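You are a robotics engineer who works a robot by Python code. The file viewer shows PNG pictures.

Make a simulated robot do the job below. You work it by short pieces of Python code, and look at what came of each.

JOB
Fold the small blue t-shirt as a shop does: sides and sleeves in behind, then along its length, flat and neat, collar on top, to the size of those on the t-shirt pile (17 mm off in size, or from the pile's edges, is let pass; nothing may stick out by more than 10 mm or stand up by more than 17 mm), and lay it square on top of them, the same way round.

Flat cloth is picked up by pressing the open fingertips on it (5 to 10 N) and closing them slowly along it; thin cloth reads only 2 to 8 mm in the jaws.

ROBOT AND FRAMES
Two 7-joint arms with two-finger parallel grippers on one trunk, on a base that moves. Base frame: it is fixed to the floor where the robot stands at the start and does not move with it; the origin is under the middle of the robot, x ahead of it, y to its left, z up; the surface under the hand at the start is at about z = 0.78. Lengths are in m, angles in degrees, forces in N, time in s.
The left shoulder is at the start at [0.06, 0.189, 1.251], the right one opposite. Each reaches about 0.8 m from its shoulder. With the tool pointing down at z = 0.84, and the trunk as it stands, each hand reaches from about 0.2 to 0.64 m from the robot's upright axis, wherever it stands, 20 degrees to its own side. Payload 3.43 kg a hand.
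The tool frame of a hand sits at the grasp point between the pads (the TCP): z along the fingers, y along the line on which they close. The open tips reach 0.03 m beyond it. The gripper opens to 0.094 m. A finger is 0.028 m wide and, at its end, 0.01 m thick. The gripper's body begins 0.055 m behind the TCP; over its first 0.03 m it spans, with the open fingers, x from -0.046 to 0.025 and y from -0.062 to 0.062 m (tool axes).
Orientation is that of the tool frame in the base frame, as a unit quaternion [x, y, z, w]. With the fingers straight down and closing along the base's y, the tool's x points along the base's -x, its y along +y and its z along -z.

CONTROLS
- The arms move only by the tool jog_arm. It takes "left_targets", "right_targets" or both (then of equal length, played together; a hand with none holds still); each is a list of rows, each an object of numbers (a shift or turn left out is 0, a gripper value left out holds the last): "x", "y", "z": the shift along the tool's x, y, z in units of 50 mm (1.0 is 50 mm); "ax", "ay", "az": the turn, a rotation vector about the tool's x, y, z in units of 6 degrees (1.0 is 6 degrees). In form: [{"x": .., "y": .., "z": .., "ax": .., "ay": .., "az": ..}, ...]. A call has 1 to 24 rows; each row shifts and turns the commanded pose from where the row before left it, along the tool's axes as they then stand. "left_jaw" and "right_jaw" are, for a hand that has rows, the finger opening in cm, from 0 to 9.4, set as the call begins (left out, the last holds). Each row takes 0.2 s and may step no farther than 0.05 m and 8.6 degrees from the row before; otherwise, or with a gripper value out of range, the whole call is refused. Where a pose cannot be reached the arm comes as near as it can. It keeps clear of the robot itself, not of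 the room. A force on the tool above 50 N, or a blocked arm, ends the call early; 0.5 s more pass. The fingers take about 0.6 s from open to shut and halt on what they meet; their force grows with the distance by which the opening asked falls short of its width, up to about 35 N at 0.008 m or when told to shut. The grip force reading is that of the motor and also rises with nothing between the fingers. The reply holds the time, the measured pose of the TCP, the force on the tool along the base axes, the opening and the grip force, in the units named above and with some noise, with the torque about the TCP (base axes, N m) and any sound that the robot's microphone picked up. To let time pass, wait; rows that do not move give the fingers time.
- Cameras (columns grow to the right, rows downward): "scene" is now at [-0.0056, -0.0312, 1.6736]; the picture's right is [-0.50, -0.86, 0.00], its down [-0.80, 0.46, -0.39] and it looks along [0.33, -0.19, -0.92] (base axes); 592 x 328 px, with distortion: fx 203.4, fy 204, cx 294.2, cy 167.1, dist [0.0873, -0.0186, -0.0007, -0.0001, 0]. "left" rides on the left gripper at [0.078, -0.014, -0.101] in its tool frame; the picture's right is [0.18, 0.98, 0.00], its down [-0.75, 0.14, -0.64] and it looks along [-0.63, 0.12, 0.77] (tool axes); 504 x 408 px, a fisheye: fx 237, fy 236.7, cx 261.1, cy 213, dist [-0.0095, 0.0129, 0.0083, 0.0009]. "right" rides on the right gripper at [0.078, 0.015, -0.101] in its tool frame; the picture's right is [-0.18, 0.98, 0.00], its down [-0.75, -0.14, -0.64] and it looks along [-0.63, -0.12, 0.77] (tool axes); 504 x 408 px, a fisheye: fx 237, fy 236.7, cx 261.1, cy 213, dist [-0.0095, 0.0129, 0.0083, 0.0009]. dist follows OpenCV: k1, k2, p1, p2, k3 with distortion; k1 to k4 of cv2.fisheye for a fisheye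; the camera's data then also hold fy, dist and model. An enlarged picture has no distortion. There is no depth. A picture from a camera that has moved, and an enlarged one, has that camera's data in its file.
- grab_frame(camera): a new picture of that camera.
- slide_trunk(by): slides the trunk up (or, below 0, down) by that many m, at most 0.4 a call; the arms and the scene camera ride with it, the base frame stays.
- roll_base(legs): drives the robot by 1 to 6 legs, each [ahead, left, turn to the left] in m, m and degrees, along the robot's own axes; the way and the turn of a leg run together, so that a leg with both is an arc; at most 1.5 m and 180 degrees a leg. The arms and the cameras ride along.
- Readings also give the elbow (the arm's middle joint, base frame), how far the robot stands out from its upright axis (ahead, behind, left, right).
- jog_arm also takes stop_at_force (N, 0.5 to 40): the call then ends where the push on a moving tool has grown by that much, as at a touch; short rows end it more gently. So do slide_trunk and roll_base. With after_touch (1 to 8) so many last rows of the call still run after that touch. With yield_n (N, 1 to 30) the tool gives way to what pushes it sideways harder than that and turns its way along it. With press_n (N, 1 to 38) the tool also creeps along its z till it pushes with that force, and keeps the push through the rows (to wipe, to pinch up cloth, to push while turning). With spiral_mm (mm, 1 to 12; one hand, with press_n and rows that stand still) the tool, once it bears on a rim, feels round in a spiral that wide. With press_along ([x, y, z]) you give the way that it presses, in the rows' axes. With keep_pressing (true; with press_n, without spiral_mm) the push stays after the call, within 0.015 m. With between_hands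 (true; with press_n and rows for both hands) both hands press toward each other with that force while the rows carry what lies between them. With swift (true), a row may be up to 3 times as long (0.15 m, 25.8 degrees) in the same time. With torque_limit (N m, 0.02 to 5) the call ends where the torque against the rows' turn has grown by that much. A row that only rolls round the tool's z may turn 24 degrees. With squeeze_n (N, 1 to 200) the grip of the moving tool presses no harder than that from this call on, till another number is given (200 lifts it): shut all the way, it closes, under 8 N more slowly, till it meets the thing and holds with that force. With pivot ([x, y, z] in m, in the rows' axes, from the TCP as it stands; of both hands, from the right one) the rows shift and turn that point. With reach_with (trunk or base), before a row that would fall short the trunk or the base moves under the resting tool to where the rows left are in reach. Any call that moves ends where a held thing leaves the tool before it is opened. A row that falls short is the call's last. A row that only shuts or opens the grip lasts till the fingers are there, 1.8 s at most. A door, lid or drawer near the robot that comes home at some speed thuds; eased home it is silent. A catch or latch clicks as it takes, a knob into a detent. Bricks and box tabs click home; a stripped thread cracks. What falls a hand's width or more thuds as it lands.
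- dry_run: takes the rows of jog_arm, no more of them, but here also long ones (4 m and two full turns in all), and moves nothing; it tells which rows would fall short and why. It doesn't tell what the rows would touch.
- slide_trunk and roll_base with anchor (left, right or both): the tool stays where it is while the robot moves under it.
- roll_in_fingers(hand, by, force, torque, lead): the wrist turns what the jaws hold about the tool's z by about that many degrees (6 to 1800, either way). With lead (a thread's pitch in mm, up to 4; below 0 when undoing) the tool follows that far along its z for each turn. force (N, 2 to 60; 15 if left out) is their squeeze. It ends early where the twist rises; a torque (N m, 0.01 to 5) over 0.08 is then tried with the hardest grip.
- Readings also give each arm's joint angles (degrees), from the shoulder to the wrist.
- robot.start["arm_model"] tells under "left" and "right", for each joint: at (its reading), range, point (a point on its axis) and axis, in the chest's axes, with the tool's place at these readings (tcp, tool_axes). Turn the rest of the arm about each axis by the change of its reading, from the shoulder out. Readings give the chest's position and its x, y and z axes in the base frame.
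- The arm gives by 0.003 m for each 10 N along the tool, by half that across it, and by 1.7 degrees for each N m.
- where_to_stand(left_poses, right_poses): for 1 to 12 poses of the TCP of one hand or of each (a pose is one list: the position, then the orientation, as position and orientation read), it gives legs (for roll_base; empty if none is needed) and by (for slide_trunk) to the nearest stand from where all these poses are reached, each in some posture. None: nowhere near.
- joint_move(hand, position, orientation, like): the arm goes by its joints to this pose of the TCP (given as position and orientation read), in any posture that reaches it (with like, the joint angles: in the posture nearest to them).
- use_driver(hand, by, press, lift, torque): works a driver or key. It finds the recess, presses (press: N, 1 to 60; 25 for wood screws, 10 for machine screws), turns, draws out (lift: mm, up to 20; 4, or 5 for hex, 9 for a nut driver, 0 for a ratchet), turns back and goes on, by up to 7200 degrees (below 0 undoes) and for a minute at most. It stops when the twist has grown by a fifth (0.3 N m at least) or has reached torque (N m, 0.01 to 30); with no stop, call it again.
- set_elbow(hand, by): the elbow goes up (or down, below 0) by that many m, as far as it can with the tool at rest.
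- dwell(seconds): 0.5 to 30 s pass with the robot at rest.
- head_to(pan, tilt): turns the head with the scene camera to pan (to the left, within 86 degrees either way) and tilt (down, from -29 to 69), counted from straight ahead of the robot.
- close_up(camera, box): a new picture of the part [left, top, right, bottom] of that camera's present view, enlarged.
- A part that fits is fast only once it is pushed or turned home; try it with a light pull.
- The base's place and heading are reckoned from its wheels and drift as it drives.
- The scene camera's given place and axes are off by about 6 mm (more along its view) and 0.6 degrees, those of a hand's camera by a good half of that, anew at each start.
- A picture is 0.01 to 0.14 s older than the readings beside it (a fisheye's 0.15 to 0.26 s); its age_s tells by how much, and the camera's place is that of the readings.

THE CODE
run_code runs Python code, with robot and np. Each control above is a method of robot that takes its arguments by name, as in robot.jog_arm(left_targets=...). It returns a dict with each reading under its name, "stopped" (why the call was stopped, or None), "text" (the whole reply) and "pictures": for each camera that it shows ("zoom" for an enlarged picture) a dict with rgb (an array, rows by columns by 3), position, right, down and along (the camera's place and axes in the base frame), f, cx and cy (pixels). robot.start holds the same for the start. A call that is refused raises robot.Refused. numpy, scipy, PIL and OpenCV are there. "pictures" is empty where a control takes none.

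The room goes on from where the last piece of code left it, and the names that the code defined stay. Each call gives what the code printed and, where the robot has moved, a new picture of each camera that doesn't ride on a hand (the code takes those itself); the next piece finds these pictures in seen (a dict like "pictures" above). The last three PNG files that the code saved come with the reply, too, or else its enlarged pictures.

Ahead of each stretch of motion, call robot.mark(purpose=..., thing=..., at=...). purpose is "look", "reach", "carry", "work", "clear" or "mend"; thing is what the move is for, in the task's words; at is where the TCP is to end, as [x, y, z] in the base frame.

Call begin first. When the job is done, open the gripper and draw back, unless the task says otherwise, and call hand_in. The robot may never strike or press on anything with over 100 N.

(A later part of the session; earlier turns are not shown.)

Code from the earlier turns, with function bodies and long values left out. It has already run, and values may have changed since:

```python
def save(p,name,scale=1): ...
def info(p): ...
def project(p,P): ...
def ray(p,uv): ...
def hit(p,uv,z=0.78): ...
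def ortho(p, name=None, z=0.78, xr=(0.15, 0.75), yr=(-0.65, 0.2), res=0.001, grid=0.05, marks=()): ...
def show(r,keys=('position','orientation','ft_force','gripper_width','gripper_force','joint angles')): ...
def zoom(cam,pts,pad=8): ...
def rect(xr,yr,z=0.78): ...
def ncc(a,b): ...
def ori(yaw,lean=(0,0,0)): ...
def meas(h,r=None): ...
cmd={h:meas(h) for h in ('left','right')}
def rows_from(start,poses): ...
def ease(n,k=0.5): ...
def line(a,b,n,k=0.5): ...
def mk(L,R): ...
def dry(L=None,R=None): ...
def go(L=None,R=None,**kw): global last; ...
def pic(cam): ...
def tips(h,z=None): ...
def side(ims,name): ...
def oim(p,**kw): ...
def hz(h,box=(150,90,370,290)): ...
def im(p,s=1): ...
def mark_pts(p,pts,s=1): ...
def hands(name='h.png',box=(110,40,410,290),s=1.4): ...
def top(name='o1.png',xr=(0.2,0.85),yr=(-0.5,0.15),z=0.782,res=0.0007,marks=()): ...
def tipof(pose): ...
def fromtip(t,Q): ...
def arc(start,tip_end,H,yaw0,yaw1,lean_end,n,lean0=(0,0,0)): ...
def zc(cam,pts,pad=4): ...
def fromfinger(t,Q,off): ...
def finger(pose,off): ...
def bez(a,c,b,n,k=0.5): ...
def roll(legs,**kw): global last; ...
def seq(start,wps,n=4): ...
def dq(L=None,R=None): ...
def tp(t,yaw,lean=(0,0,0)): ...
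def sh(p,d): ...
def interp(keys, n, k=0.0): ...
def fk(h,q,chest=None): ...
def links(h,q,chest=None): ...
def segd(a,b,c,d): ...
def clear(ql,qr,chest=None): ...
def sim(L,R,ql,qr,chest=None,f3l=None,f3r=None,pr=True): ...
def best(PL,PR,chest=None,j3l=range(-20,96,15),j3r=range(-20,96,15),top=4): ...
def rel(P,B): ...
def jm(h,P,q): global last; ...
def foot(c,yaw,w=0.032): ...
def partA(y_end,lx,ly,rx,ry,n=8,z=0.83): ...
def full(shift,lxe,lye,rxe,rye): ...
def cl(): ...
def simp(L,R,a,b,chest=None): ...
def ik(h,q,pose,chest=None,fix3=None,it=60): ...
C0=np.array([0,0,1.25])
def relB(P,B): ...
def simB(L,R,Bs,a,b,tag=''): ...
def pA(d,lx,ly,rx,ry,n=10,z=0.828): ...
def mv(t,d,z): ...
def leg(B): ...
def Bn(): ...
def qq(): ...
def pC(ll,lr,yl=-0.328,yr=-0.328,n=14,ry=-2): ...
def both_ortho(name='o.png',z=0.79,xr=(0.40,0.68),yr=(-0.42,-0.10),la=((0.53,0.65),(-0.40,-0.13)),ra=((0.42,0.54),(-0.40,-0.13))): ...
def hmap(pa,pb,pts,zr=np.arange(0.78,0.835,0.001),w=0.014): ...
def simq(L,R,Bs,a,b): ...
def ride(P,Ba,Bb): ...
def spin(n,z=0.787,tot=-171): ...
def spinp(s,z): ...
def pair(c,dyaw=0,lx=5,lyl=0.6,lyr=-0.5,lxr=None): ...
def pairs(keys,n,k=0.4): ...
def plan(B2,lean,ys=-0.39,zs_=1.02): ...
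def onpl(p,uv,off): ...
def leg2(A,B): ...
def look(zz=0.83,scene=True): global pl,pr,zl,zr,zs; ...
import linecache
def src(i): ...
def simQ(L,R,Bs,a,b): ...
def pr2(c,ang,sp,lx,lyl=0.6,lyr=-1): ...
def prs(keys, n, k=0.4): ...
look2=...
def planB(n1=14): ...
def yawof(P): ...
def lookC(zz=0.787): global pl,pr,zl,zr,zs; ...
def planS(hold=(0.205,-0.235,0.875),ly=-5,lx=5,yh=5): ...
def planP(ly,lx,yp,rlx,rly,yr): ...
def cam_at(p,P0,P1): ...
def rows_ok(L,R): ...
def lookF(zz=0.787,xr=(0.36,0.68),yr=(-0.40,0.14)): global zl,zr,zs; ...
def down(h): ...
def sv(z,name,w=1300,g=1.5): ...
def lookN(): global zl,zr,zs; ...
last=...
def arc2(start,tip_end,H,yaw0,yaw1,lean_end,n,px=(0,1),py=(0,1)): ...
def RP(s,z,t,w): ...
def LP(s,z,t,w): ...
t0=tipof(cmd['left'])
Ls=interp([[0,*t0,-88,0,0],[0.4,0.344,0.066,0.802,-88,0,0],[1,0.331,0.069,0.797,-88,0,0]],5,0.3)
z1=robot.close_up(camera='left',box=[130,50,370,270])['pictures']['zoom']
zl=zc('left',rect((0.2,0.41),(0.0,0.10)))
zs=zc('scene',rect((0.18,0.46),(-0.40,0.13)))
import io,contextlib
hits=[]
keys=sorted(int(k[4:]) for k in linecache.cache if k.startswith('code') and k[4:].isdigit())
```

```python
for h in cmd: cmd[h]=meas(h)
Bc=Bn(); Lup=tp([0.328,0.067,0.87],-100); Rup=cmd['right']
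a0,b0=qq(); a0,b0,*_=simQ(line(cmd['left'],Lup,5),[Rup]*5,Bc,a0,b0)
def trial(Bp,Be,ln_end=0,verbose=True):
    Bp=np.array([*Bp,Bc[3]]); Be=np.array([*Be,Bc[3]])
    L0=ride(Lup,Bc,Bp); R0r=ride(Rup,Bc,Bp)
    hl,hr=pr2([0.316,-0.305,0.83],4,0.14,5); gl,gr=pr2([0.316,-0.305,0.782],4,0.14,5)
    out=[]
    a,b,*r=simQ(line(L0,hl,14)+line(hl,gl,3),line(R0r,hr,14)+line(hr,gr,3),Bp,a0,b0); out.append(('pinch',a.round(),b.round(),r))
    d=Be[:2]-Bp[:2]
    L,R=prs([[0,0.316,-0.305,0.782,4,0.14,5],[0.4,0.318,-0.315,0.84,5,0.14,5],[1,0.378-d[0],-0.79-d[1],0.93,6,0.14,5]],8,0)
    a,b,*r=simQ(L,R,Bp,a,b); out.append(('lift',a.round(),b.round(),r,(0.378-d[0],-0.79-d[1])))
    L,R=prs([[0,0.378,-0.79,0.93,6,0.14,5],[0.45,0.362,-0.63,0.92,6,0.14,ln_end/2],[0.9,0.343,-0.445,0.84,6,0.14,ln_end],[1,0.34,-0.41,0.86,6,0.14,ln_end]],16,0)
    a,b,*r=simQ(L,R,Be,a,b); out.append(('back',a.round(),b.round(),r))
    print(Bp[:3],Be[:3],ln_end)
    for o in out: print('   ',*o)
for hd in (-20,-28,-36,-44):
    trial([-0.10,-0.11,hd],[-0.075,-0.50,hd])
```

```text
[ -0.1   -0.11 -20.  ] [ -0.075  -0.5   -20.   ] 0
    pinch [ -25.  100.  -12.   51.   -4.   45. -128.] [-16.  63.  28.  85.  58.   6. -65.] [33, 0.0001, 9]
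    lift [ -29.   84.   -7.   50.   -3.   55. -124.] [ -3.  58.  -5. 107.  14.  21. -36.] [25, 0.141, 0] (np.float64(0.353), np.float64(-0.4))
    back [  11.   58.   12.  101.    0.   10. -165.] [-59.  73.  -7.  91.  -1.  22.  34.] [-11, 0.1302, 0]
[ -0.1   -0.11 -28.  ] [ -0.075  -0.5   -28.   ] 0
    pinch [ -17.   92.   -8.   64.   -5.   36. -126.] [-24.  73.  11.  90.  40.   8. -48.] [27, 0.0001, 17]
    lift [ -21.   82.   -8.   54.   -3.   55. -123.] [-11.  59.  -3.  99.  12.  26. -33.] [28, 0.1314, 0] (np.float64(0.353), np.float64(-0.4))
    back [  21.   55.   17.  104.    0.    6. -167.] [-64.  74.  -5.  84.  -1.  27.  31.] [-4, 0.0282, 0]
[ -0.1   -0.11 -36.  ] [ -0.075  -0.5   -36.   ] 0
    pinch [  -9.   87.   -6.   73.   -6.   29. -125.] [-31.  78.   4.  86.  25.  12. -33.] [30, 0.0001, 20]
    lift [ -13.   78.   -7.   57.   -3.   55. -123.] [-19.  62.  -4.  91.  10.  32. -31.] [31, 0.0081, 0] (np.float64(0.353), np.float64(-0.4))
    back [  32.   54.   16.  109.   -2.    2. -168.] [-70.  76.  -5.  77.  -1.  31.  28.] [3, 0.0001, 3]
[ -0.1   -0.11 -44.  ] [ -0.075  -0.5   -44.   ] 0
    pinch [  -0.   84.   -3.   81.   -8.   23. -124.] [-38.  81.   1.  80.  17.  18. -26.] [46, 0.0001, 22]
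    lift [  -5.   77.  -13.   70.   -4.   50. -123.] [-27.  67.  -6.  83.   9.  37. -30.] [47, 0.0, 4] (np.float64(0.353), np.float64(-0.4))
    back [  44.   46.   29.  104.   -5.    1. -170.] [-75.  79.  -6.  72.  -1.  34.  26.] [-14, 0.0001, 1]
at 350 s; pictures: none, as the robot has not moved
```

```python
import itertools,time
t00=time.time()
res=[]
seedL=np.array([-9,87,-6,73,-6,29,-125.]); seedR=np.array([-31,78,4,86,25,12,-33.])
for bx,by,hd,dz in itertools.product((-0.07,-0.045),(-0.42,-0.46,-0.50),(-26,-34,-42),(0,0.07)):
    Be=np.array([bx,by,hd,Bc[3]+dz])
    L,R=prs([[0,0.37,-0.70,0.88,6,0.14,3],[1,0.378,-0.785,0.93,6,0.14,0]],3,0)
    a,b,w1,e1,m1=simQ(L,R,Be,seedL,seedR)
    L,R=prs([[0,0.378,-0.785,0.93,6,0.14,0],[0.45,0.362,-0.63,0.91,6,0.14,0],[0.9,0.343,-0.445,0.84,6,0.14,0],[1,0.34,-0.415,0.855,6,0.14,0]],9,0)
    a2,b2,w2,e2,m2=simQ(L,R,Be,a,b)
    print(bx,by,hd,dz,'|',w1,e1,m1,a[5].round(),'|',w2,e2,m2,clear(a2,b2,C0),a2[[4,5,6]].round(),b2[[0,4,5]].round())
print(time.time()-t00)
```

```text
-0.07 -0.42 -26 0 | 55 0.0918 0 55.0 | -1 0.062 0 (np.float64(-0.001), 'j3', 'j4') [   1.    8. -154.] [-54.  -1.  15.]
-0.07 -0.42 -26 0.07 | 22 0.0853 0 55.0 | -1 0.0329 0 (np.float64(-0.001), 'j3', 'j4') [   1.    8. -154.] [-54.  -2.  12.]
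-0.07 -0.42 -34 0 | 31 0.1339 0 55.0 | -1 0.0546 0 (np.float64(-0.001), 'j3', 'j4') [   1.    5. -157.] [-59.  -1.  19.]
-0.07 -0.42 -34 0.07 | 28 0.0714 0 55.0 | -2 0.0597 0 (np.float64(0.002), 'j3', 'j4') [   8.    1. -163.] [-59.  -1.  17.]
-0.07 -0.42 -42 0 | 49 0.057 0 55.0 | 8 0.0001 3 (np.float64(0.009), 'j3', 'j4') [   3.    2. -161.] [-65.  -1.  23.]
-0.07 -0.42 -42 0.07 | 49 0.0138 0 55.0 | 20 0.0001 4 (np.float64(0.02), 'up1', 'j4') [   4.    1. -162.] [-65.  -1.  21.]
-0.07 -0.46 -26 0 | 47 0.0493 0 55.0 | -6 0.0242 0 (np.float64(-0.006), 'j3', 'j4') [   1.    8. -160.] [-58.  -1.  19.]
-0.07 -0.46 -26 0.07 | 31 0.1256 0 55.0 | 1 0.0216 0 (np.float64(0.001), 'j3', 'j4') [   1.    6. -160.] [-58.  -2.  17.]
-0.07 -0.46 -34 0 | 47 0.0537 0 55.0 | 0 0.0001 4 (np.float64(0.002), 'j3', 'j4') [   1.    3. -163.] [-64.  -1.  23.]
-0.07 -0.46 -34 0.07 | 49 0.0099 0 55.0 | 10 0.0001 6 (np.float64(0.019), 'j3', 'j4') [   1.    2. -163.] [-64.  -1.  21.]
-0.07 -0.46 -42 0 | 49 0.0 4 51.0 | 1 0.0001 7 (np.float64(0.001), 'j3', 'fore0') [  -1.   -3. -164.] [-69.  -1.  27.]
-0.07 -0.46 -42 0.07 | 49 0.0001 6 49.0 | 5 0.0001 7 (np.float64(0.005), 'up1', 'j4') [  -0.   -6. -165.] [-69.  -1.  25.]
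-0.07 -0.5 -26 0 | 45 0.0324 0 55.0 | -7 0.0001 4 (np.float64(-0.004), 'j3', 'j4') [   0.    6. -166.] [-63.  -1.  24.]
-0.07 -0.5 -26 0.07 | 45 0.0312 0 55.0 | -1 0.0001 6 (np.float64(0.01), 'j3', 'j4') [   0.    4. -166.] [-63.  -1.  22.]
-0.07 -0.5 -34 0 | 45 0.0001 4 50.0 | -6 0.0001 2 (np.float64(-0.006), 'j3', 'fore0') [   1.   -0. -169.] [-68.  -1.  28.]
-0.07 -0.5 -34 0.07 | 40 0.0001 7 48.0 | 1 0.0001 3 (np.float64(0.007), 'up1', 'j4') [  -0.   -3. -168.] [-68.  -1.  26.]
-0.07 -0.5 -42 0 | 49 0.0 12 43.0 | -10 0.0004 0 (np.float64(-0.01), 'up1', 'fore0') [  -0.   -2. -172.] [-73.  -1.  31.]
-0.07 -0.5 -42 0.07 | 47 0.0 15 39.0 | -9 0.0005 0 (np.float64(-0.009), 'up1', 'j4') [  -0.   -6. -172.] [-74.  -1.  31.]
-0.045 -0.42 -26 0 | 26 0.145 0 55.0 | -9 0.1349 0 (np.float64(-0.009), 'j3', 'j4') [   2.    6. -153.] [-55.  -2.  11.]
-0.045 -0.42 -26 0.07 | 23 0.1162 0 55.0 | -19 0.0826 0 (np.float64(-0.019), 'j3', 'j4') [  10.    1. -161.] [-55.  -3.   8.]
-0.045 -0.42 -34 0 | 37 0.1245 0 55.0 | -6 0.0002 0 (np.float64(-0.006), 'j3', 'j4') [   8.    1. -161.] [-61.  -1.  15.]
-0.045 -0.42 -34 0.07 | 39 0.112 0 55.0 | 2 0.0001 0 (np.float64(0.005), 'j3', 'j4') [   7.    1. -161.] [-61.  -2.  12.]
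-0.045 -0.42 -42 0 | 48 0.0023 0 55.0 | 2 0.0001 8 (np.float64(0.005), 'j3', 'fore0') [  -2.   -3. -155.] [-66.  -1.  18.]
-0.045 -0.42 -42 0.07 | 49 0.0014 0 55.0 | 10 0.0001 8 (np.float64(0.014), 'up1', 'j4') [   7.    1. -163.] [-66.  -1.  16.]
-0.045 -0.46 -26 0 | 41 0.1052 0 55.0 | -13 0.0001 1 (np.float64(-0.013), 'j3', 'j4') [   2.    3. -160.] [-60.  -2.  15.]
-0.045 -0.46 -26 0.07 | 46 0.0192 0 55.0 | -5 0.0001 1 (np.float64(-0.005), 'j3', 'j4') [   3.    2. -161.] [-60.  -2.  12.]
-0.045 -0.46 -34 0 | 49 0.0001 0 55.0 | -8 0.0001 9 (np.float64(-0.008), 'j3', 'fore0') [  -2.   -3. -159.] [-66.  -1.  19.]
-0.045 -0.46 -34 0.07 | 49 0.0001 1 54.0 | -3 0.0001 6 (np.float64(0.012), 'up1', 'j4') [   5.    1. -166.] [-66.  -2.  16.]
-0.045 -0.46 -42 0 | 49 0.0 8 46.0 | -6 0.0001 8 (np.float64(-0.006), 'up1', 'fore0') [  -0.   -7. -164.] [-71.  -1.  22.]
-0.045 -0.46 -42 0.07 | 49 0.0 11 43.0 | -2 0.0001 8 (np.float64(-0.002), 'up1', 'j4') [  -0.   -5. -164.] [-71.  -1.  20.]
-0.045 -0.5 -26 0 | 48 0.0001 1 54.0 | -12 0.0001 2 (np.float64(-0.011), 'j3', 'fore0') [   5.    0. -169.] [-65.  -2.  20.]
-0.045 -0.5 -26 0.07 | 42 0.0001 2 52.0 | -17 0.0001 8 (np.float64(-0.0), 'j3', 'j4') [  -1.   -3. -164.] [-65.  -2.  17.]
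-0.045 -0.5 -34 0 | 44 0.0 9 46.0 | -9 0.0001 4 (np.float64(-0.008), 'j3', 'fore0') [   0.   -5. -168.] [-70.  -1.  23.]
-0.045 -0.5 -34 0.07 | 37 0.0001 12 42.0 | -6 0.0001 4 (np.float64(-0.001), 'up1', 'j4') [  -0.   -7. -168.] [-70.  -1.  21.]
-0.045 -0.5 -42 0 | 49 0.0001 16 39.0 | -20 0.0004 0 (np.float64(-0.02), 'up1', 'fore0') [  -0.   -7. -172.] [-75.  -1.  27.]
-0.045 -0.5 -42 0.07 | 45 0.0001 17 35.0 | -18 0.0005 0 (np.float64(-0.018), 'up1', 'j4') [  -0.  -11. -172.] [-75.  -1.  25.]
2.7159759998321533
at 350 s; pictures: none, as the robot has not moved
```

```python
def trial2(Bp,dout,dback,ln_end,dz=0):
    Bp=np.array([*Bp,Bc[3]+dz]); ax=np.array([np.sin(np.radians(5.9)),-np.cos(np.radians(5.9)),0,0])
    L0=ride(Lup,Bc,Bp); R0r=ride(Rup,Bc,Bp)
    hl,hr=pr2([0.316,-0.305,0.83],4,0.14,5); gl,gr=pr2([0.316,-0.305,0.782],4,0.14,5)
    out=[]
    a,b,*r=simQ(line(L0,hl,14)+line(hl,gl,3),line(R0r,hr,14)+line(hr,gr,3),Bp,a0,b0); out.append(('pinch',a.round(),b.round(),r))
    Be=Bp+ax*dout; d=Be[:2]-Bp[:2]
    L,R=prs([[0,0.316,-0.305,0.782,4,0.14,5],[0.4,0.318,-0.315,0.83,5,0.14,5],[1,0.382-d[0],-0.83-d[1],0.86,6,0.14,5]],8,0)
    a,b,*r=simQ(L,R,Bp,a,b); out.append(('lift',a.round(),b.round(),r,Be[:2].round(3)))
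    L,R=prs([[0,0.382,-0.83,0.86,6,0.14,5],[0.6,0.375,-0.755,0.84,6,0.14,0],[1,0.37,-0.71,0.855,6,0.14,0]],6,0)
    a,b,*r=simQ(L,R,Be,a,b); out.append(('back1',a.round(),b.round(),r))
    Bf=Be-ax*dback; c=np.array([0.37,-0.71])-ax[:2]*dback
    L,R=prs([[0,*c,0.855,6,0.14,0],[0.7,0.343,-0.445,0.845,6,0.14,ln_end],[1,0.34,-0.41,0.86,6,0.14,ln_end]],10,0)
    a,b,*r=simQ(L,R,Bf,a,b); out.append(('back2',a.round(),b.round(),r,clear(a,b,C0),Bf[:2].round(3)))
    print(Bp[:3],dout,dback,ln_end,dz)
    for o in out: print('   ',*o)
for Bp in ([-0.13,-0.11,-40],[-0.14,-0.11,-34],[-0.15,-0.10,-40]):
    for ln in (0,-18):
        trial2(Bp,0.46,0.25,ln)
```

```text
[ -0.13  -0.11 -40.  ] 0.46 0.25 0 0
    pinch [  -2.   89.   -6.   71.   -6.   31. -128.] [-35.  83.  -1.  76.  14.  21. -22.] [40, 0.0001, 19]
    lift [  -6.   87.  -12.   61.   -4.   48. -125.] [-27.  75.  -3.  79.  10.  31. -28.] [41, 0.0, 7] [-0.083 -0.568]
    back1 [   6.   71.   -3.   93.    1.   20. -141.] [-44.  72.  -1.  85.   0.  24.  -2.] [38, 0.0001, 15]
    back2 [  12.   66.   -1.  101.    1.   14. -147.] [-50.  71.  -2.  85.  -0.  24.   5.] [23, 0.0001, 22] (np.float64(0.023), 'j3', 'j4') [-0.108 -0.319]
[ -0.13  -0.11 -40.  ] 0.46 0.25 -18 0
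    pinch [  -2.   89.   -6.   71.   -6.   31. -128.] [-35.  83.  -1.  76.  14.  21. -22.] [40, 0.0001, 19]
    lift [  -6.   87.  -12.   61.   -4.   48. -125.] [-27.  75.  -3.  79.  10.  31. -28.] [41, 0.0, 7] [-0.083 -0.568]
    back1 [   6.   71.   -3.   93.    1.   20. -141.] [-44.  72.  -1.  85.   0.  24.  -2.] [38, 0.0001, 15]
    back2 [  19.   28.   95.   19.   25.   37. -172.] [-59.  76.  -3.  78. -29.  38.  37.] [-1, 0.018, 0] (np.float64(-0.001), 'j4', 'fore0') [-0.108 -0.319]
[ -0.14  -0.11 -34.  ] 0.46 0.25 0 0
    pinch [  -8.   94.   -9.   60.   -5.   39. -130.] [-30.  82.   0.  79.  16.  19. -23.] [32, 0.0001, 16]
    lift [ -12.   93.  -12.   48.   -4.   55. -126.] [-21.  73.  -2.  82.  11.  28. -28.] [33, 0.005, 0] [-0.093 -0.568]
    back1 [  -0.   73.   -2.   84.    1.   26. -140.] [-39.  71.  -1.  87.  -0.  22.  -1.] [35, 0.0001, 7]
    back2 [   5.   68.    0.   92.    1.   20. -146.] [-46.  70.  -1.  87.  -0.  23.   6.] [30, 0.0001, 23] (np.float64(0.03), 'j3', 'j4') [-0.118 -0.319]
[ -0.14  -0.11 -34.  ] 0.46 0.25 -18 0
    pinch [  -8.   94.   -9.   60.   -5.   39. -130.] [-30.  82.   0.  79.  16.  19. -23.] [32, 0.0001, 16]
    lift [ -12.   93.  -12.   48.   -4.   55. -126.] [-21.  73.  -2.  82.  11.  28. -28.] [33, 0.005, 0] [-0.093 -0.568]
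    back1 [  -0.   73.   -2.   84.    1.   26. -140.] [-39.  71.  -1.  87.  -0.  22.  -1.] [35, 0.0001, 7]
    back2 [  14.   34.   95.    6.   25.   42. -172.] [-54.  75.  -2.  80. -29.  37.  39.] [0, 0.005, 0] (np.float64(0.0), 'j4', 'fore0') [-0.118 -0.319]
[ -0.15  -0.1  -40.  ] 0.46 0.25 0 0
    pinch [  -1.   93.   -9.   63.   -6.   37. -130.] [-34.  87.  -3.  70.  12.  26. -20.] [42, 0.0001, 17]
    lift [  -5.   93.  -12.   49.   -4.   55. -127.] [-26.  79.  -6.  72.   9.  36. -27.] [42, 0.0008, 0] [-0.103 -0.558]
    back1 [   6.   72.   -1.   85.    1.   25. -141.] [-43.  75.  -3.  79.   0.  28.  -3.] [44, 0.0, 9]
    back2 [  12.   67.    1.   93.    1.   19. -146.] [-49.  74.  -3.  80.  -0.  28.   3.] [28, 0.0001, 22] (np.float64(0.028), 'j3', 'j4') [-0.128 -0.309]
[ -0.15  -0.1  -40.  ] 0.46 0.25 -18 0
    pinch [  -1.   93.   -9.   63.   -6.   37. -130.] [-34.  87.  -3.  70.  12.  26. -20.] [42, 0.0001, 17]
    lift [  -5.   93.  -12.   49.   -4.   55. -127.] [-26.  79.  -6.  72.   9.  36. -27.] [42, 0.0008, 0] [-0.103 -0.558]
    back1 [   6.   72.   -1.   85.    1.   25. -141.] [-43.  75.  -3.  79.   0.  28.  -3.] [44, 0.0, 9]
    back2 [  20.   34.   95.    8.   25.   41. -172.] [-57.  79.  -4.  73. -27.  41.  33.] [2, 0.0085, 0] (np.float64(0.002), 'j4', 'fore0') [-0.128 -0.309]
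at 350 s; pictures: none, as the robot has not moved
```

```python
for h in cmd: cmd[h]=meas(h)
t0=tipof(cmd['left'])
Ls=interp([[0,*t0,-88,0,0],[0.2,0.327,0.069,0.797,-88,0,0],[0.4,0.324,0.069,0.800,-88,0,0],[0.7,0.324,0.066,0.835,-92,0,0],[1,0.335,0.05,0.87,-102,0,0]],10,0.2)
t=dq(Ls,None); print(t)
if 'every row' in t:
    robot.mark(purpose='clear',thing='small blue t-shirt: far side seam',at=[float(v) for v in Ls[-1][0]])
    go(Ls,None,left_jaw=1.6,squeeze_n=200)
    zl=zc('left',rect((0.2,0.41),(0.0,0.10))); zs=zc('scene',rect((0.18,0.46),(-0.40,0.13)))
    side([oim(zl,z=0.79,xr=(0.18,0.44),yr=(-0.08,0.12),res=0.0004,grid=0.02),oim(zs,z=0.79,xr=(0.18,0.44),yr=(-0.30,0.12),res=0.0004,grid=0.02)],'a.png')
    z1=robot.close_up(camera='left',box=[130,50,370,270])['pictures']['zoom']; sv(z1,'b.png',900,1.4)
```

```text
every row is in reach
clock: 352.6
stopped: None clock 352.6 base [-0.0948, -0.1207, -2.1] chest [-0.0912, -0.1199, 1.2503]
left position=[0.3345, 0.0494, 0.9003] orientation=[0.777, 0.63, 0.001, 0.0] ft_force=[0.4, -0.4, 0.2] gripper_width=0.0157 gripper_force=0.0 joint angles=[-0.4, 59.3, 4.1, 110.2, -0.9, 6.2, -98.3]
right position=[0.3804, -0.1857, 0.8914] orientation=[0.838, -0.545, -0.002, 0.002] ft_force=[0.1, -0.4, -0.4] gripper_width=0.0223 gripper_force=0.1 joint angles=[-18.9, 67.6, 1.0, 89.8, 0.0, 21.8, -97.2]
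at 353 s; pictures: scene, a.png, b.png
```

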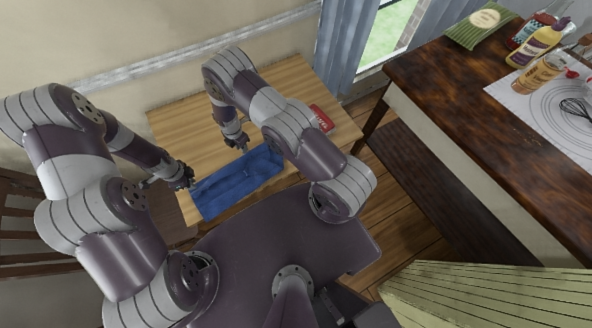

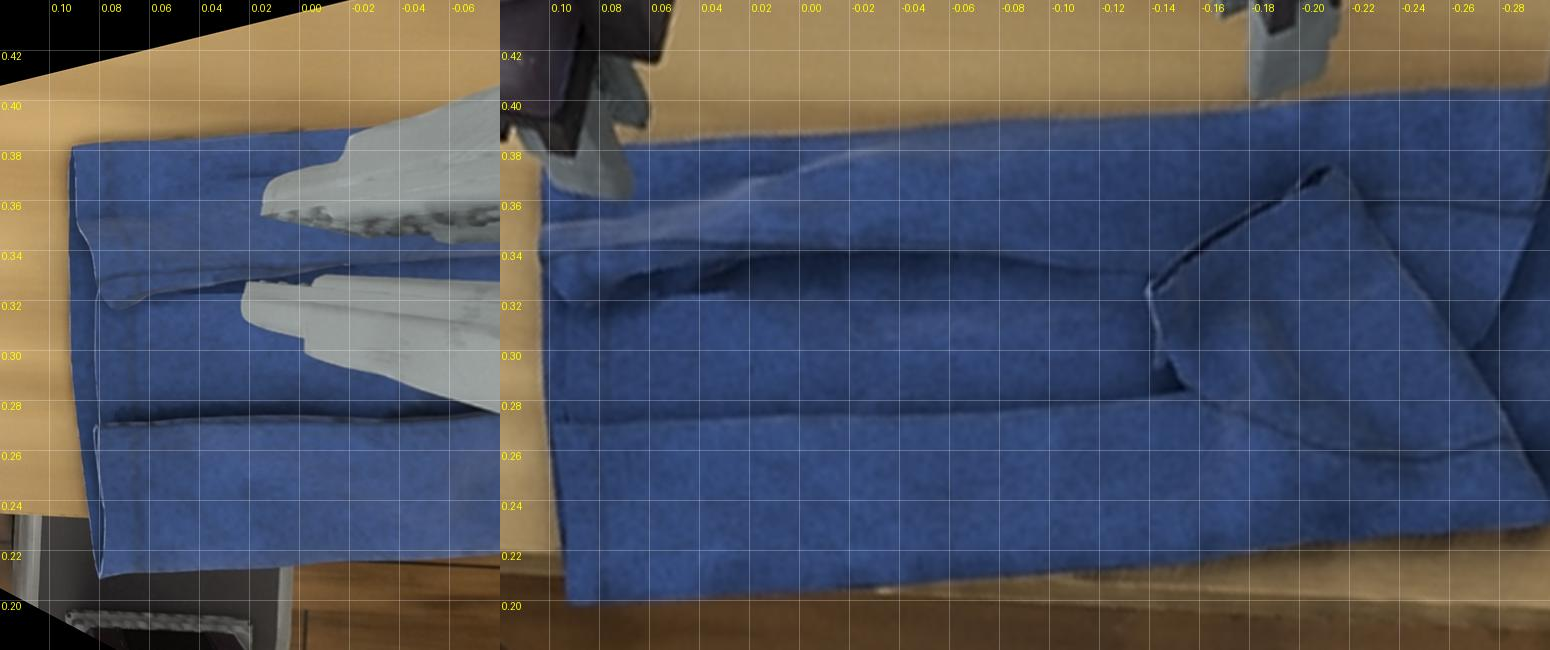

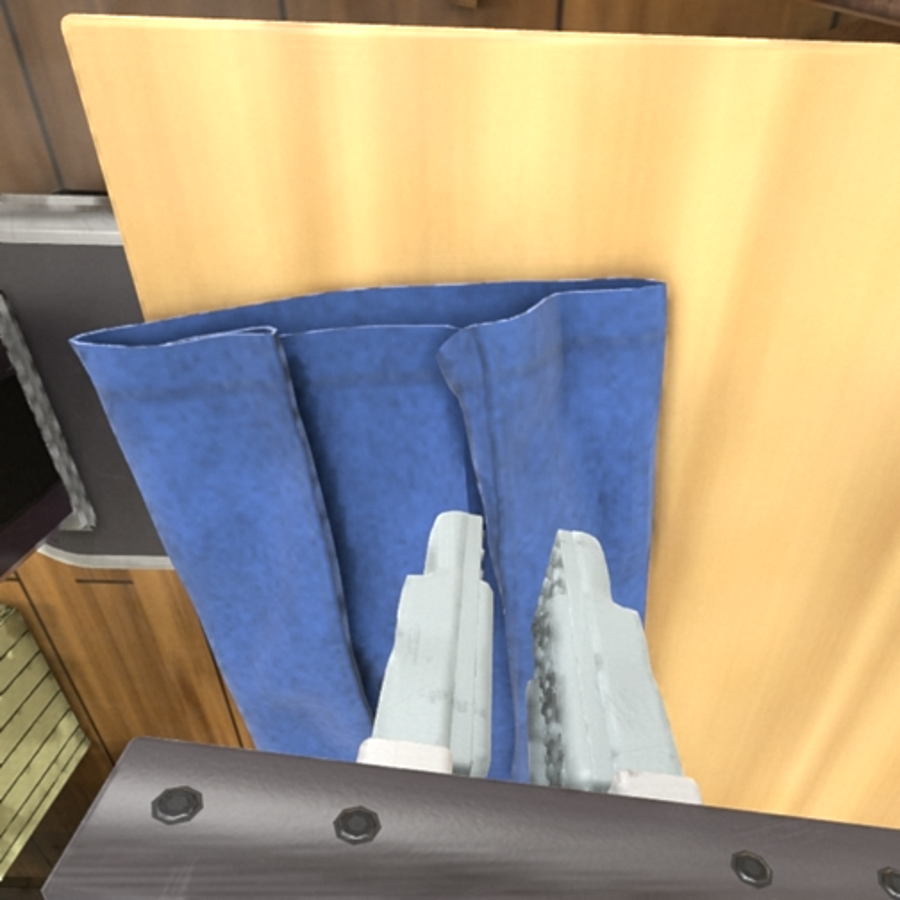

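```python
robot.mark(purpose='reach',thing='small blue t-shirt: its shoulders',at=[0.245,-0.31,0.812])
roll([leg([-0.125,-0.11,-40])])
zs=zc('scene',rect((0.18,0.48),(-0.68,0.13))); ortho(zs,'c.png',z=0.79,xr=(0.16,0.50),yr=(-0.68,0.14),res=0.00055,grid=0.02)
zr=zc('right',rect((0.23,0.47),(-0.66,-0.39),0.814)); zl=zc('left',rect((0.2,0.43),(-0.36,-0.1),0.79))
side([oim(zl,z=0.79,xr=(0.18,0.48),yr=(-0.38,-0.08),res=0.0004,grid=0.02),oim(zr,z=0.814,xr=(0.18,0.48),yr=(-0.68,-0.36),res=0.0004,grid=0.02)],'a.png')
side([im(pic('left'),1.5),im(pic('right'),1.5)],'b.png')
```

```text
clock: 354.7
stopped: None clock 354.7 base [-0.1228, -0.1084, -41.3] chest [-0.1219, -0.1107, 1.2503]
left position=[0.3152, -0.248, 0.8997] orientation=[0.942, 0.334, 0.001, -0.001] ft_force=[-0.3, -0.3, 0.0] gripper_width=0.0157 gripper_force=0.1 joint angles=[-0.4, 59.5, 4.1, 110.0, -0.9, 6.3, -98.2]
right position=[0.2024, -0.4597, 0.8915] orientation=[-0.607, 0.795, 0.003, -0.001] ft_force=[0.0, -0.8, -0.4] gripper_width=0.0223 gripper_force=0.1 joint angles=[-18.9, 67.7, 1.0, 89.7, 0.1, 21.8, -97.4]
at 355 s; pictures: scene, c.png, a.png, b.png
```

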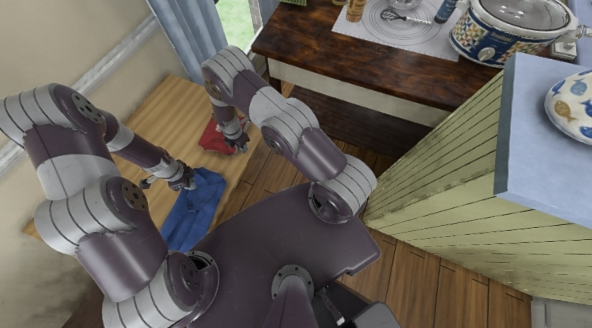

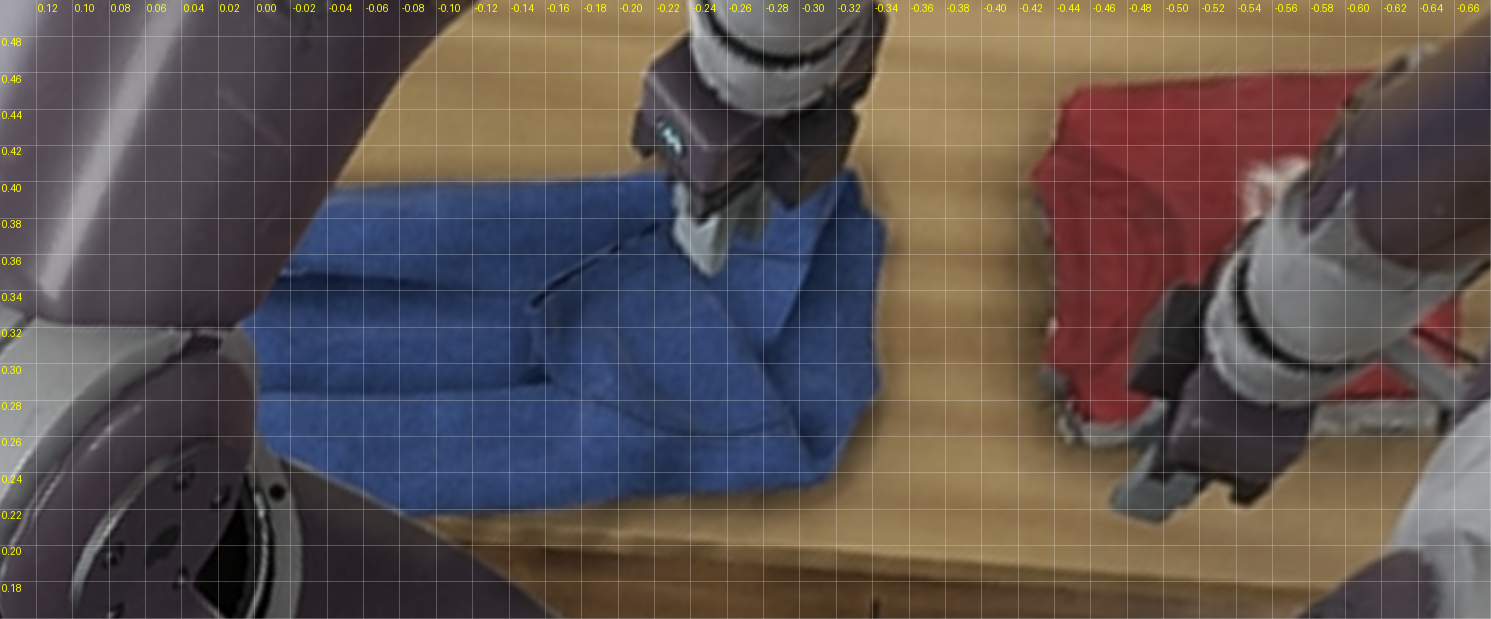

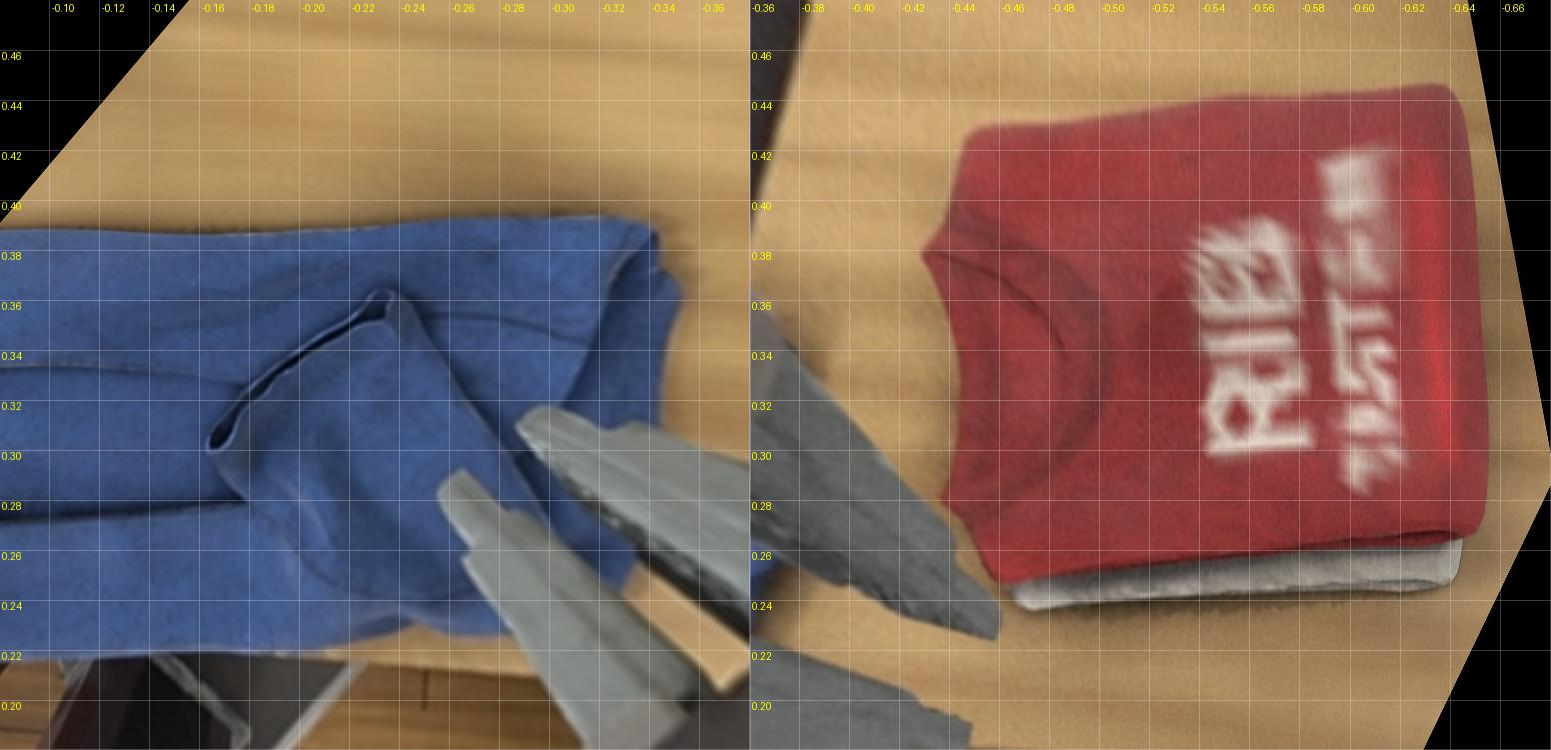

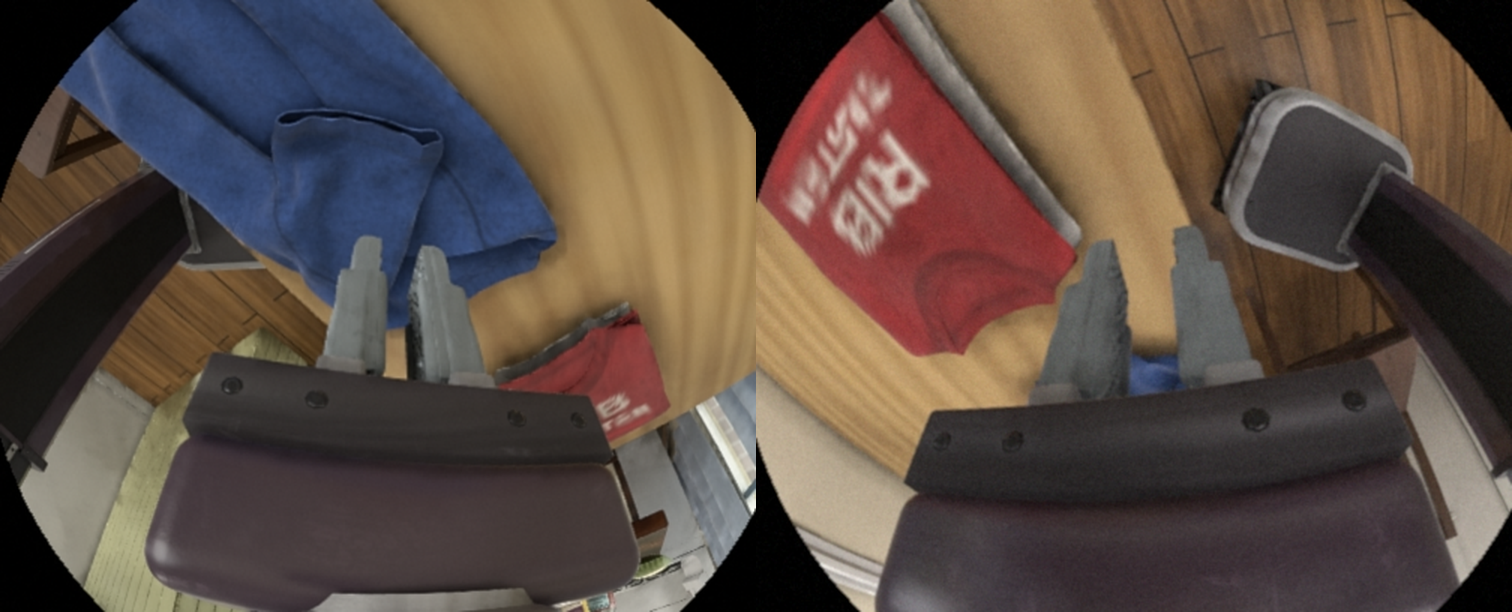

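```python
for h in cmd: cmd[h]=meas(h)
cL=(0.379,-0.334); cR=(0.240,-0.317)
hl=tp([*cL,0.825],-178,(5,0.6,0)); hr=tp([*cR,0.825],2,(5,-1,0))
Ls=bez(cmd['left'],[0.385,-0.29,0.90],hl,14); Rs=bez(cmd['right'],[0.215,-0.35,0.895],hr,14)
q=simQ(Ls,Rs,Bn(),*qq()); t=dq(Ls,Rs); print(t[:200],q[0].round(),q[1].round(),q[2:])
p=pic('scene'); print([hit(p,(362,220),0).round(2)],[hit(p,(495,195),z).round(2) for z in (0.85,0.92)])
if 'every row' in t and q[2]>10:
    go(Ls,Rs,left_jaw=3.6,right_jaw=3.8); print(cl())
    look2((0.18,0.44),(-0.40,-0.22),0.787,0.00035,ml=foot(cL,-178,0.036),mr=foot(cR,2,0.038))
```

```text
every row is in reach [  -5.   82.   -6.   75.   -6.   33. -127.] [-35.  75.   0.  85.  15.  20. -22.] (26, 0.0001, 19)
[array([-0.58, -0.53,  0.  ])] [array([-0.83, -0.59,  0.85]), array([-0.77, -0.55,  0.92])]
clock: 357.9
stopped: None clock 357.9 base [-0.1228, -0.1084, -41.3] chest [-0.1212, -0.1103, 1.2505]
left position=[0.3798, -0.3362, 0.8544] orientation=[0.999, 0.017, -0.004, -0.043] ft_force=[0.0, -0.4, 0.5] gripper_width=0.0357 gripper_force=0.0 joint angles=[-4.5, 80.8, -4.8, 75.2, -5.7, 32.7, -127.1]
right position=[0.24, -0.3194, 0.855] orientation=[-0.019, 0.999, 0.041, 0.01] ft_force=[0.2, 0.1, -0.1] gripper_width=0.0383 gripper_force=0.0 joint angles=[-35.6, 73.2, 2.3, 84.3, 14.0, 20.0, -21.2]
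(np.float64(0.026), 'j4', 'fore0')
at 358 s; pictures: scene, b.png, a.png, c.png
```

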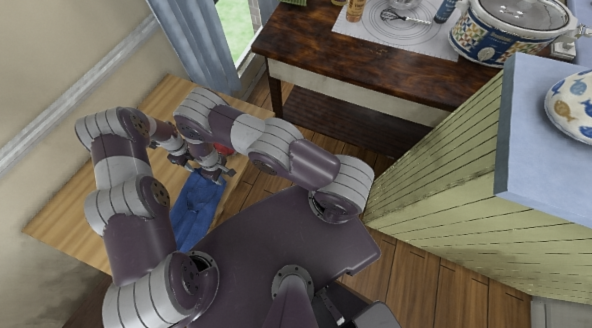

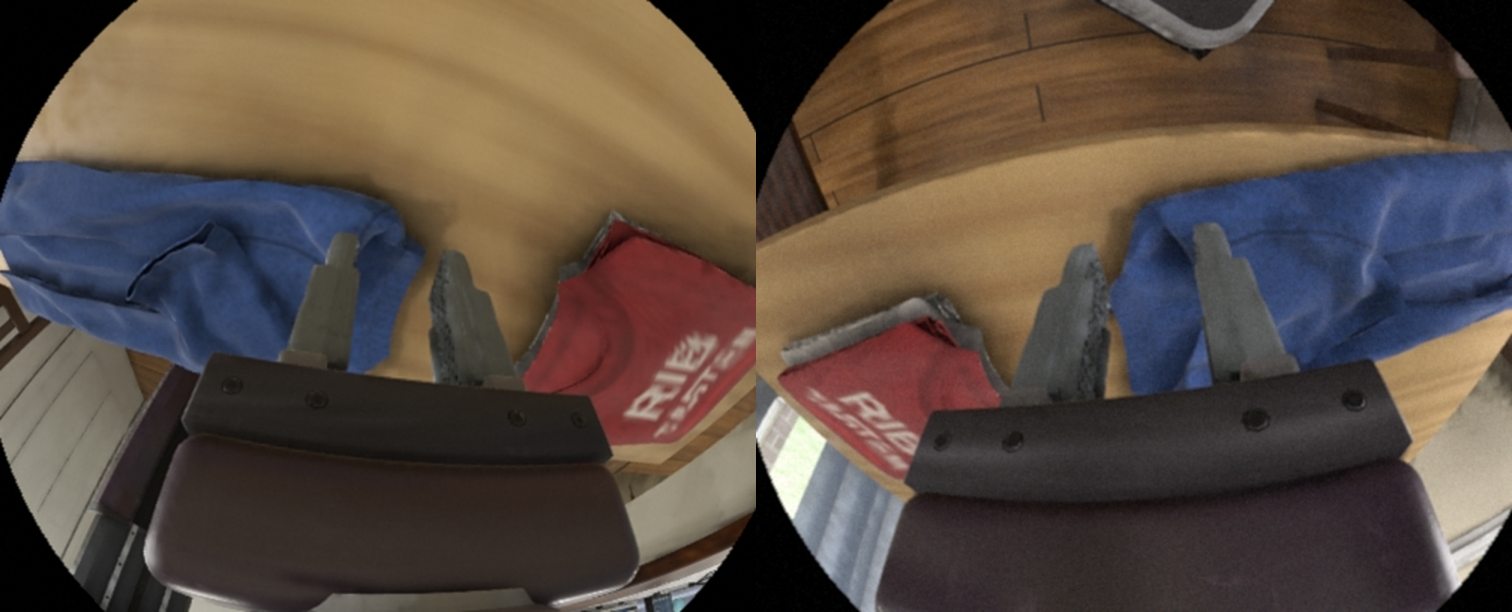

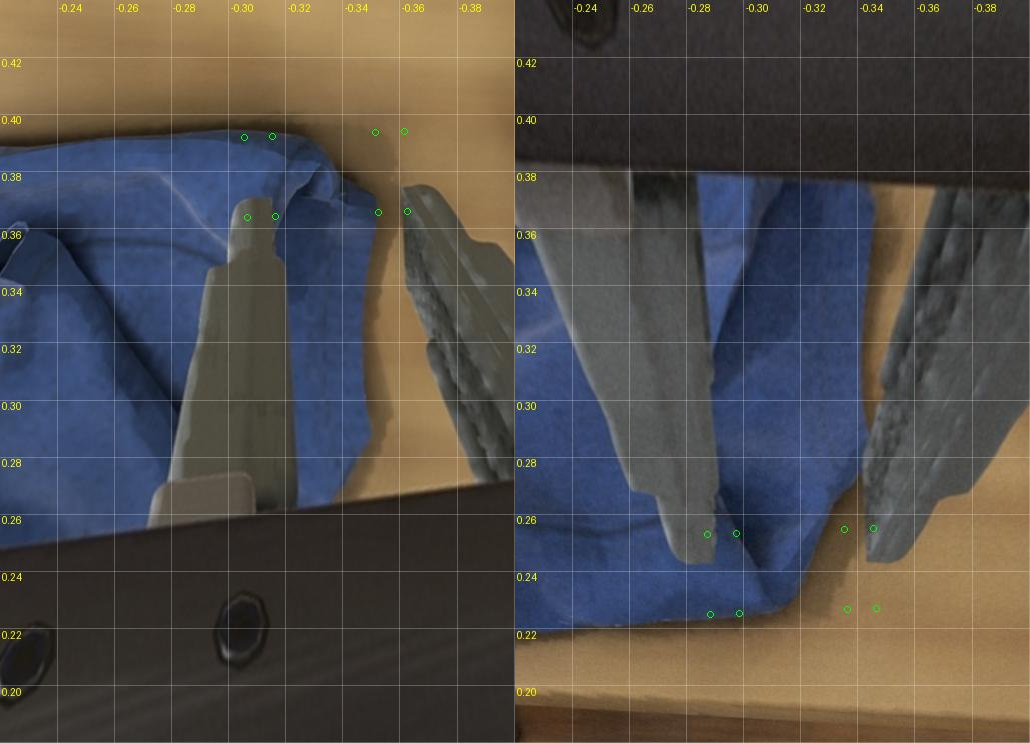

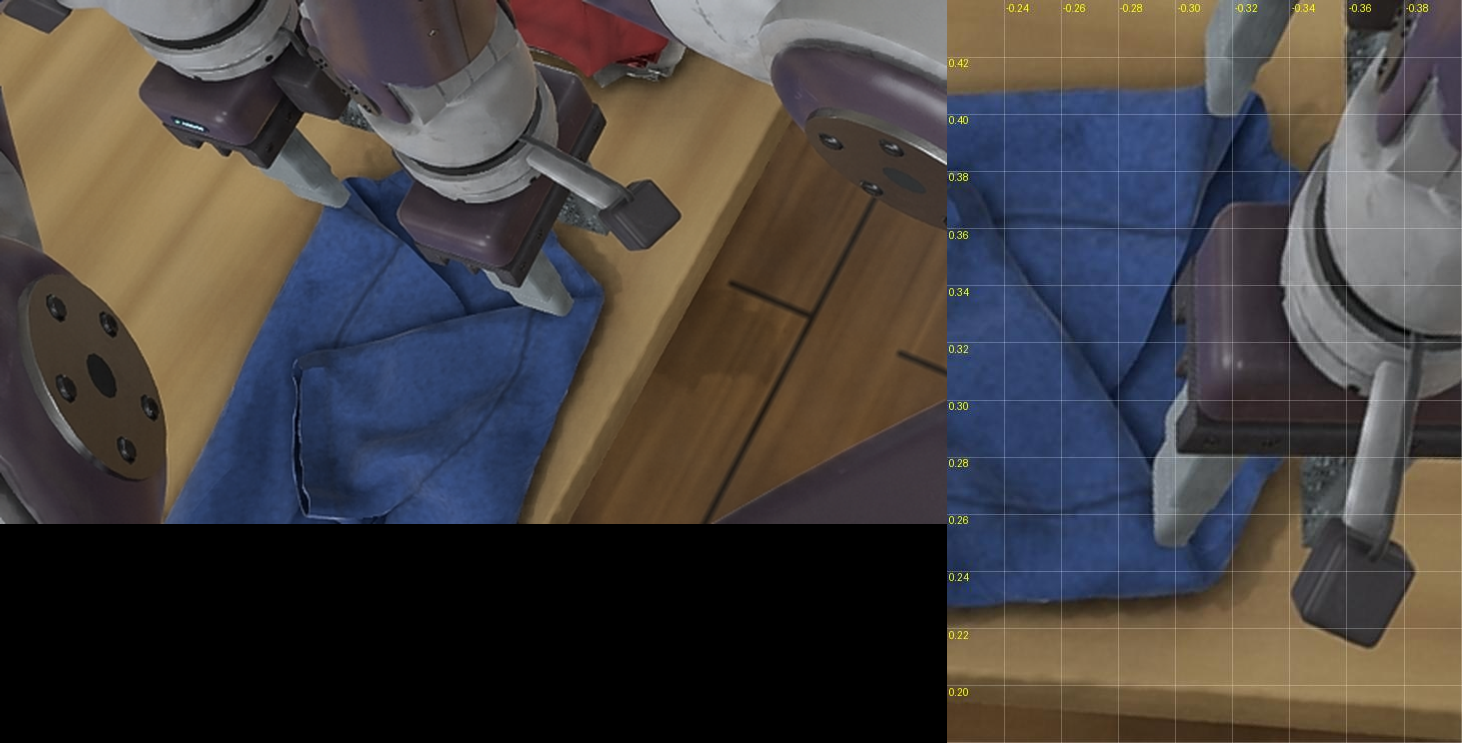

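```python
gL=tp((0.384,-0.327,0.788),-178,(5,0.6,0)); gR=tp((0.239,-0.308,0.787),2,(5,-1,0))
go(line(cmd['left'],gL,5,0.8),line(cmd['right'],gR,5,0.8))
go([cmd['left']]*6,[cmd['right']]*6,press_n=6)
side([im(hz('left',(150,90,350,240)),1.4),im(hz('right',(180,90,380,240)),1.4)],'a.png')
if min(last['left_ft_force'][2],last['right_ft_force'][2])>3.5:
    robot.mark(purpose='work',thing='small blue t-shirt: pinch its shoulders',at=[0.239,-0.308,0.81])
    go([cmd['left']]*8,[cmd['right']]*8,press_n=8,left_jaw=0,right_jaw=0,squeeze_n=7)
    side([im(hz('left',(150,90,350,240)),1.4),im(hz('right',(180,90,380,240)),1.4)],'c.png')
    side([im(pic('left'),1.5),im(pic('right'),1.5)],'b.png')
```

```text
clock: 359.5
stopped: None clock 359.5 base [-0.1228, -0.1084, -41.3] chest [-0.1213, -0.1102, 1.2505]
left position=[0.3849, -0.329, 0.8173] orientation=[0.999, 0.018, -0.003, -0.043] ft_force=[0.0, -0.8, 0.7] gripper_width=0.0357 gripper_force=0.0 joint angles=[-3.5, 86.9, -4.4, 69.4, -5.9, 31.9, -127.8]
right position=[0.2378, -0.31, 0.8166] orientation=[-0.019, 0.999, 0.041, 0.01] ft_force=[-0.2, -0.3, 0.0] gripper_width=0.0383 gripper_force=0.1 joint angles=[-36.8, 79.3, 2.9, 79.1, 15.2, 18.5, -21.3]
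clock: 361.0
stopped: None clock 361.0 base [-0.1228, -0.1084, -41.3] chest [-0.1225, -0.1097, 1.2504]
left position=[0.3849, -0.3288, 0.8112] orientation=[0.999, 0.018, -0.003, -0.042] ft_force=[-0.1, -0.3, 5.7] gripper_width=0.0357 gripper_force=0.0 joint angles=[-3.4, 88.2, -4.5, 68.1, -5.9, 32.0, -127.9]
right position=[0.2382, -0.3089, 0.8103] orientation=[-0.02, 0.999, 0.042, 0.011] ft_force=[-0.9, -1.8, 5.5] gripper_width=0.038 gripper_force=0.0 joint angles=[-36.9, 80.6, 2.9, 77.7, 15.4, 18.5, -21.5]
clock: 364.6
stopped: None clock 364.6 base [-0.1228, -0.1084, -41.3] chest [-0.1231, -0.1092, 1.2504]
left position=[0.3842, -0.3274, 0.8115] orientation=[0.999, 0.019, -0.007, -0.045] ft_force=[-1.0, 0.7, 7.9] gripper_width=0.0096 gripper_force=5.1 joint angles=[-3.4, 88.6, -4.7, 67.4, -5.7, 33.1, -128.2]
right position=[0.2398, -0.3089, 0.8109] orientation=[-0.02, 0.999, 0.045, 0.012] ft_force=[-0.7, 1.0, 10.1] gripper_width=0.0136 gripper_force=5.4 joint angles=[-36.7, 80.7, 2.9, 77.3, 16.2, 19.0, -22.5]
at 365 s; pictures: scene, a.png, c.png, b.png
```

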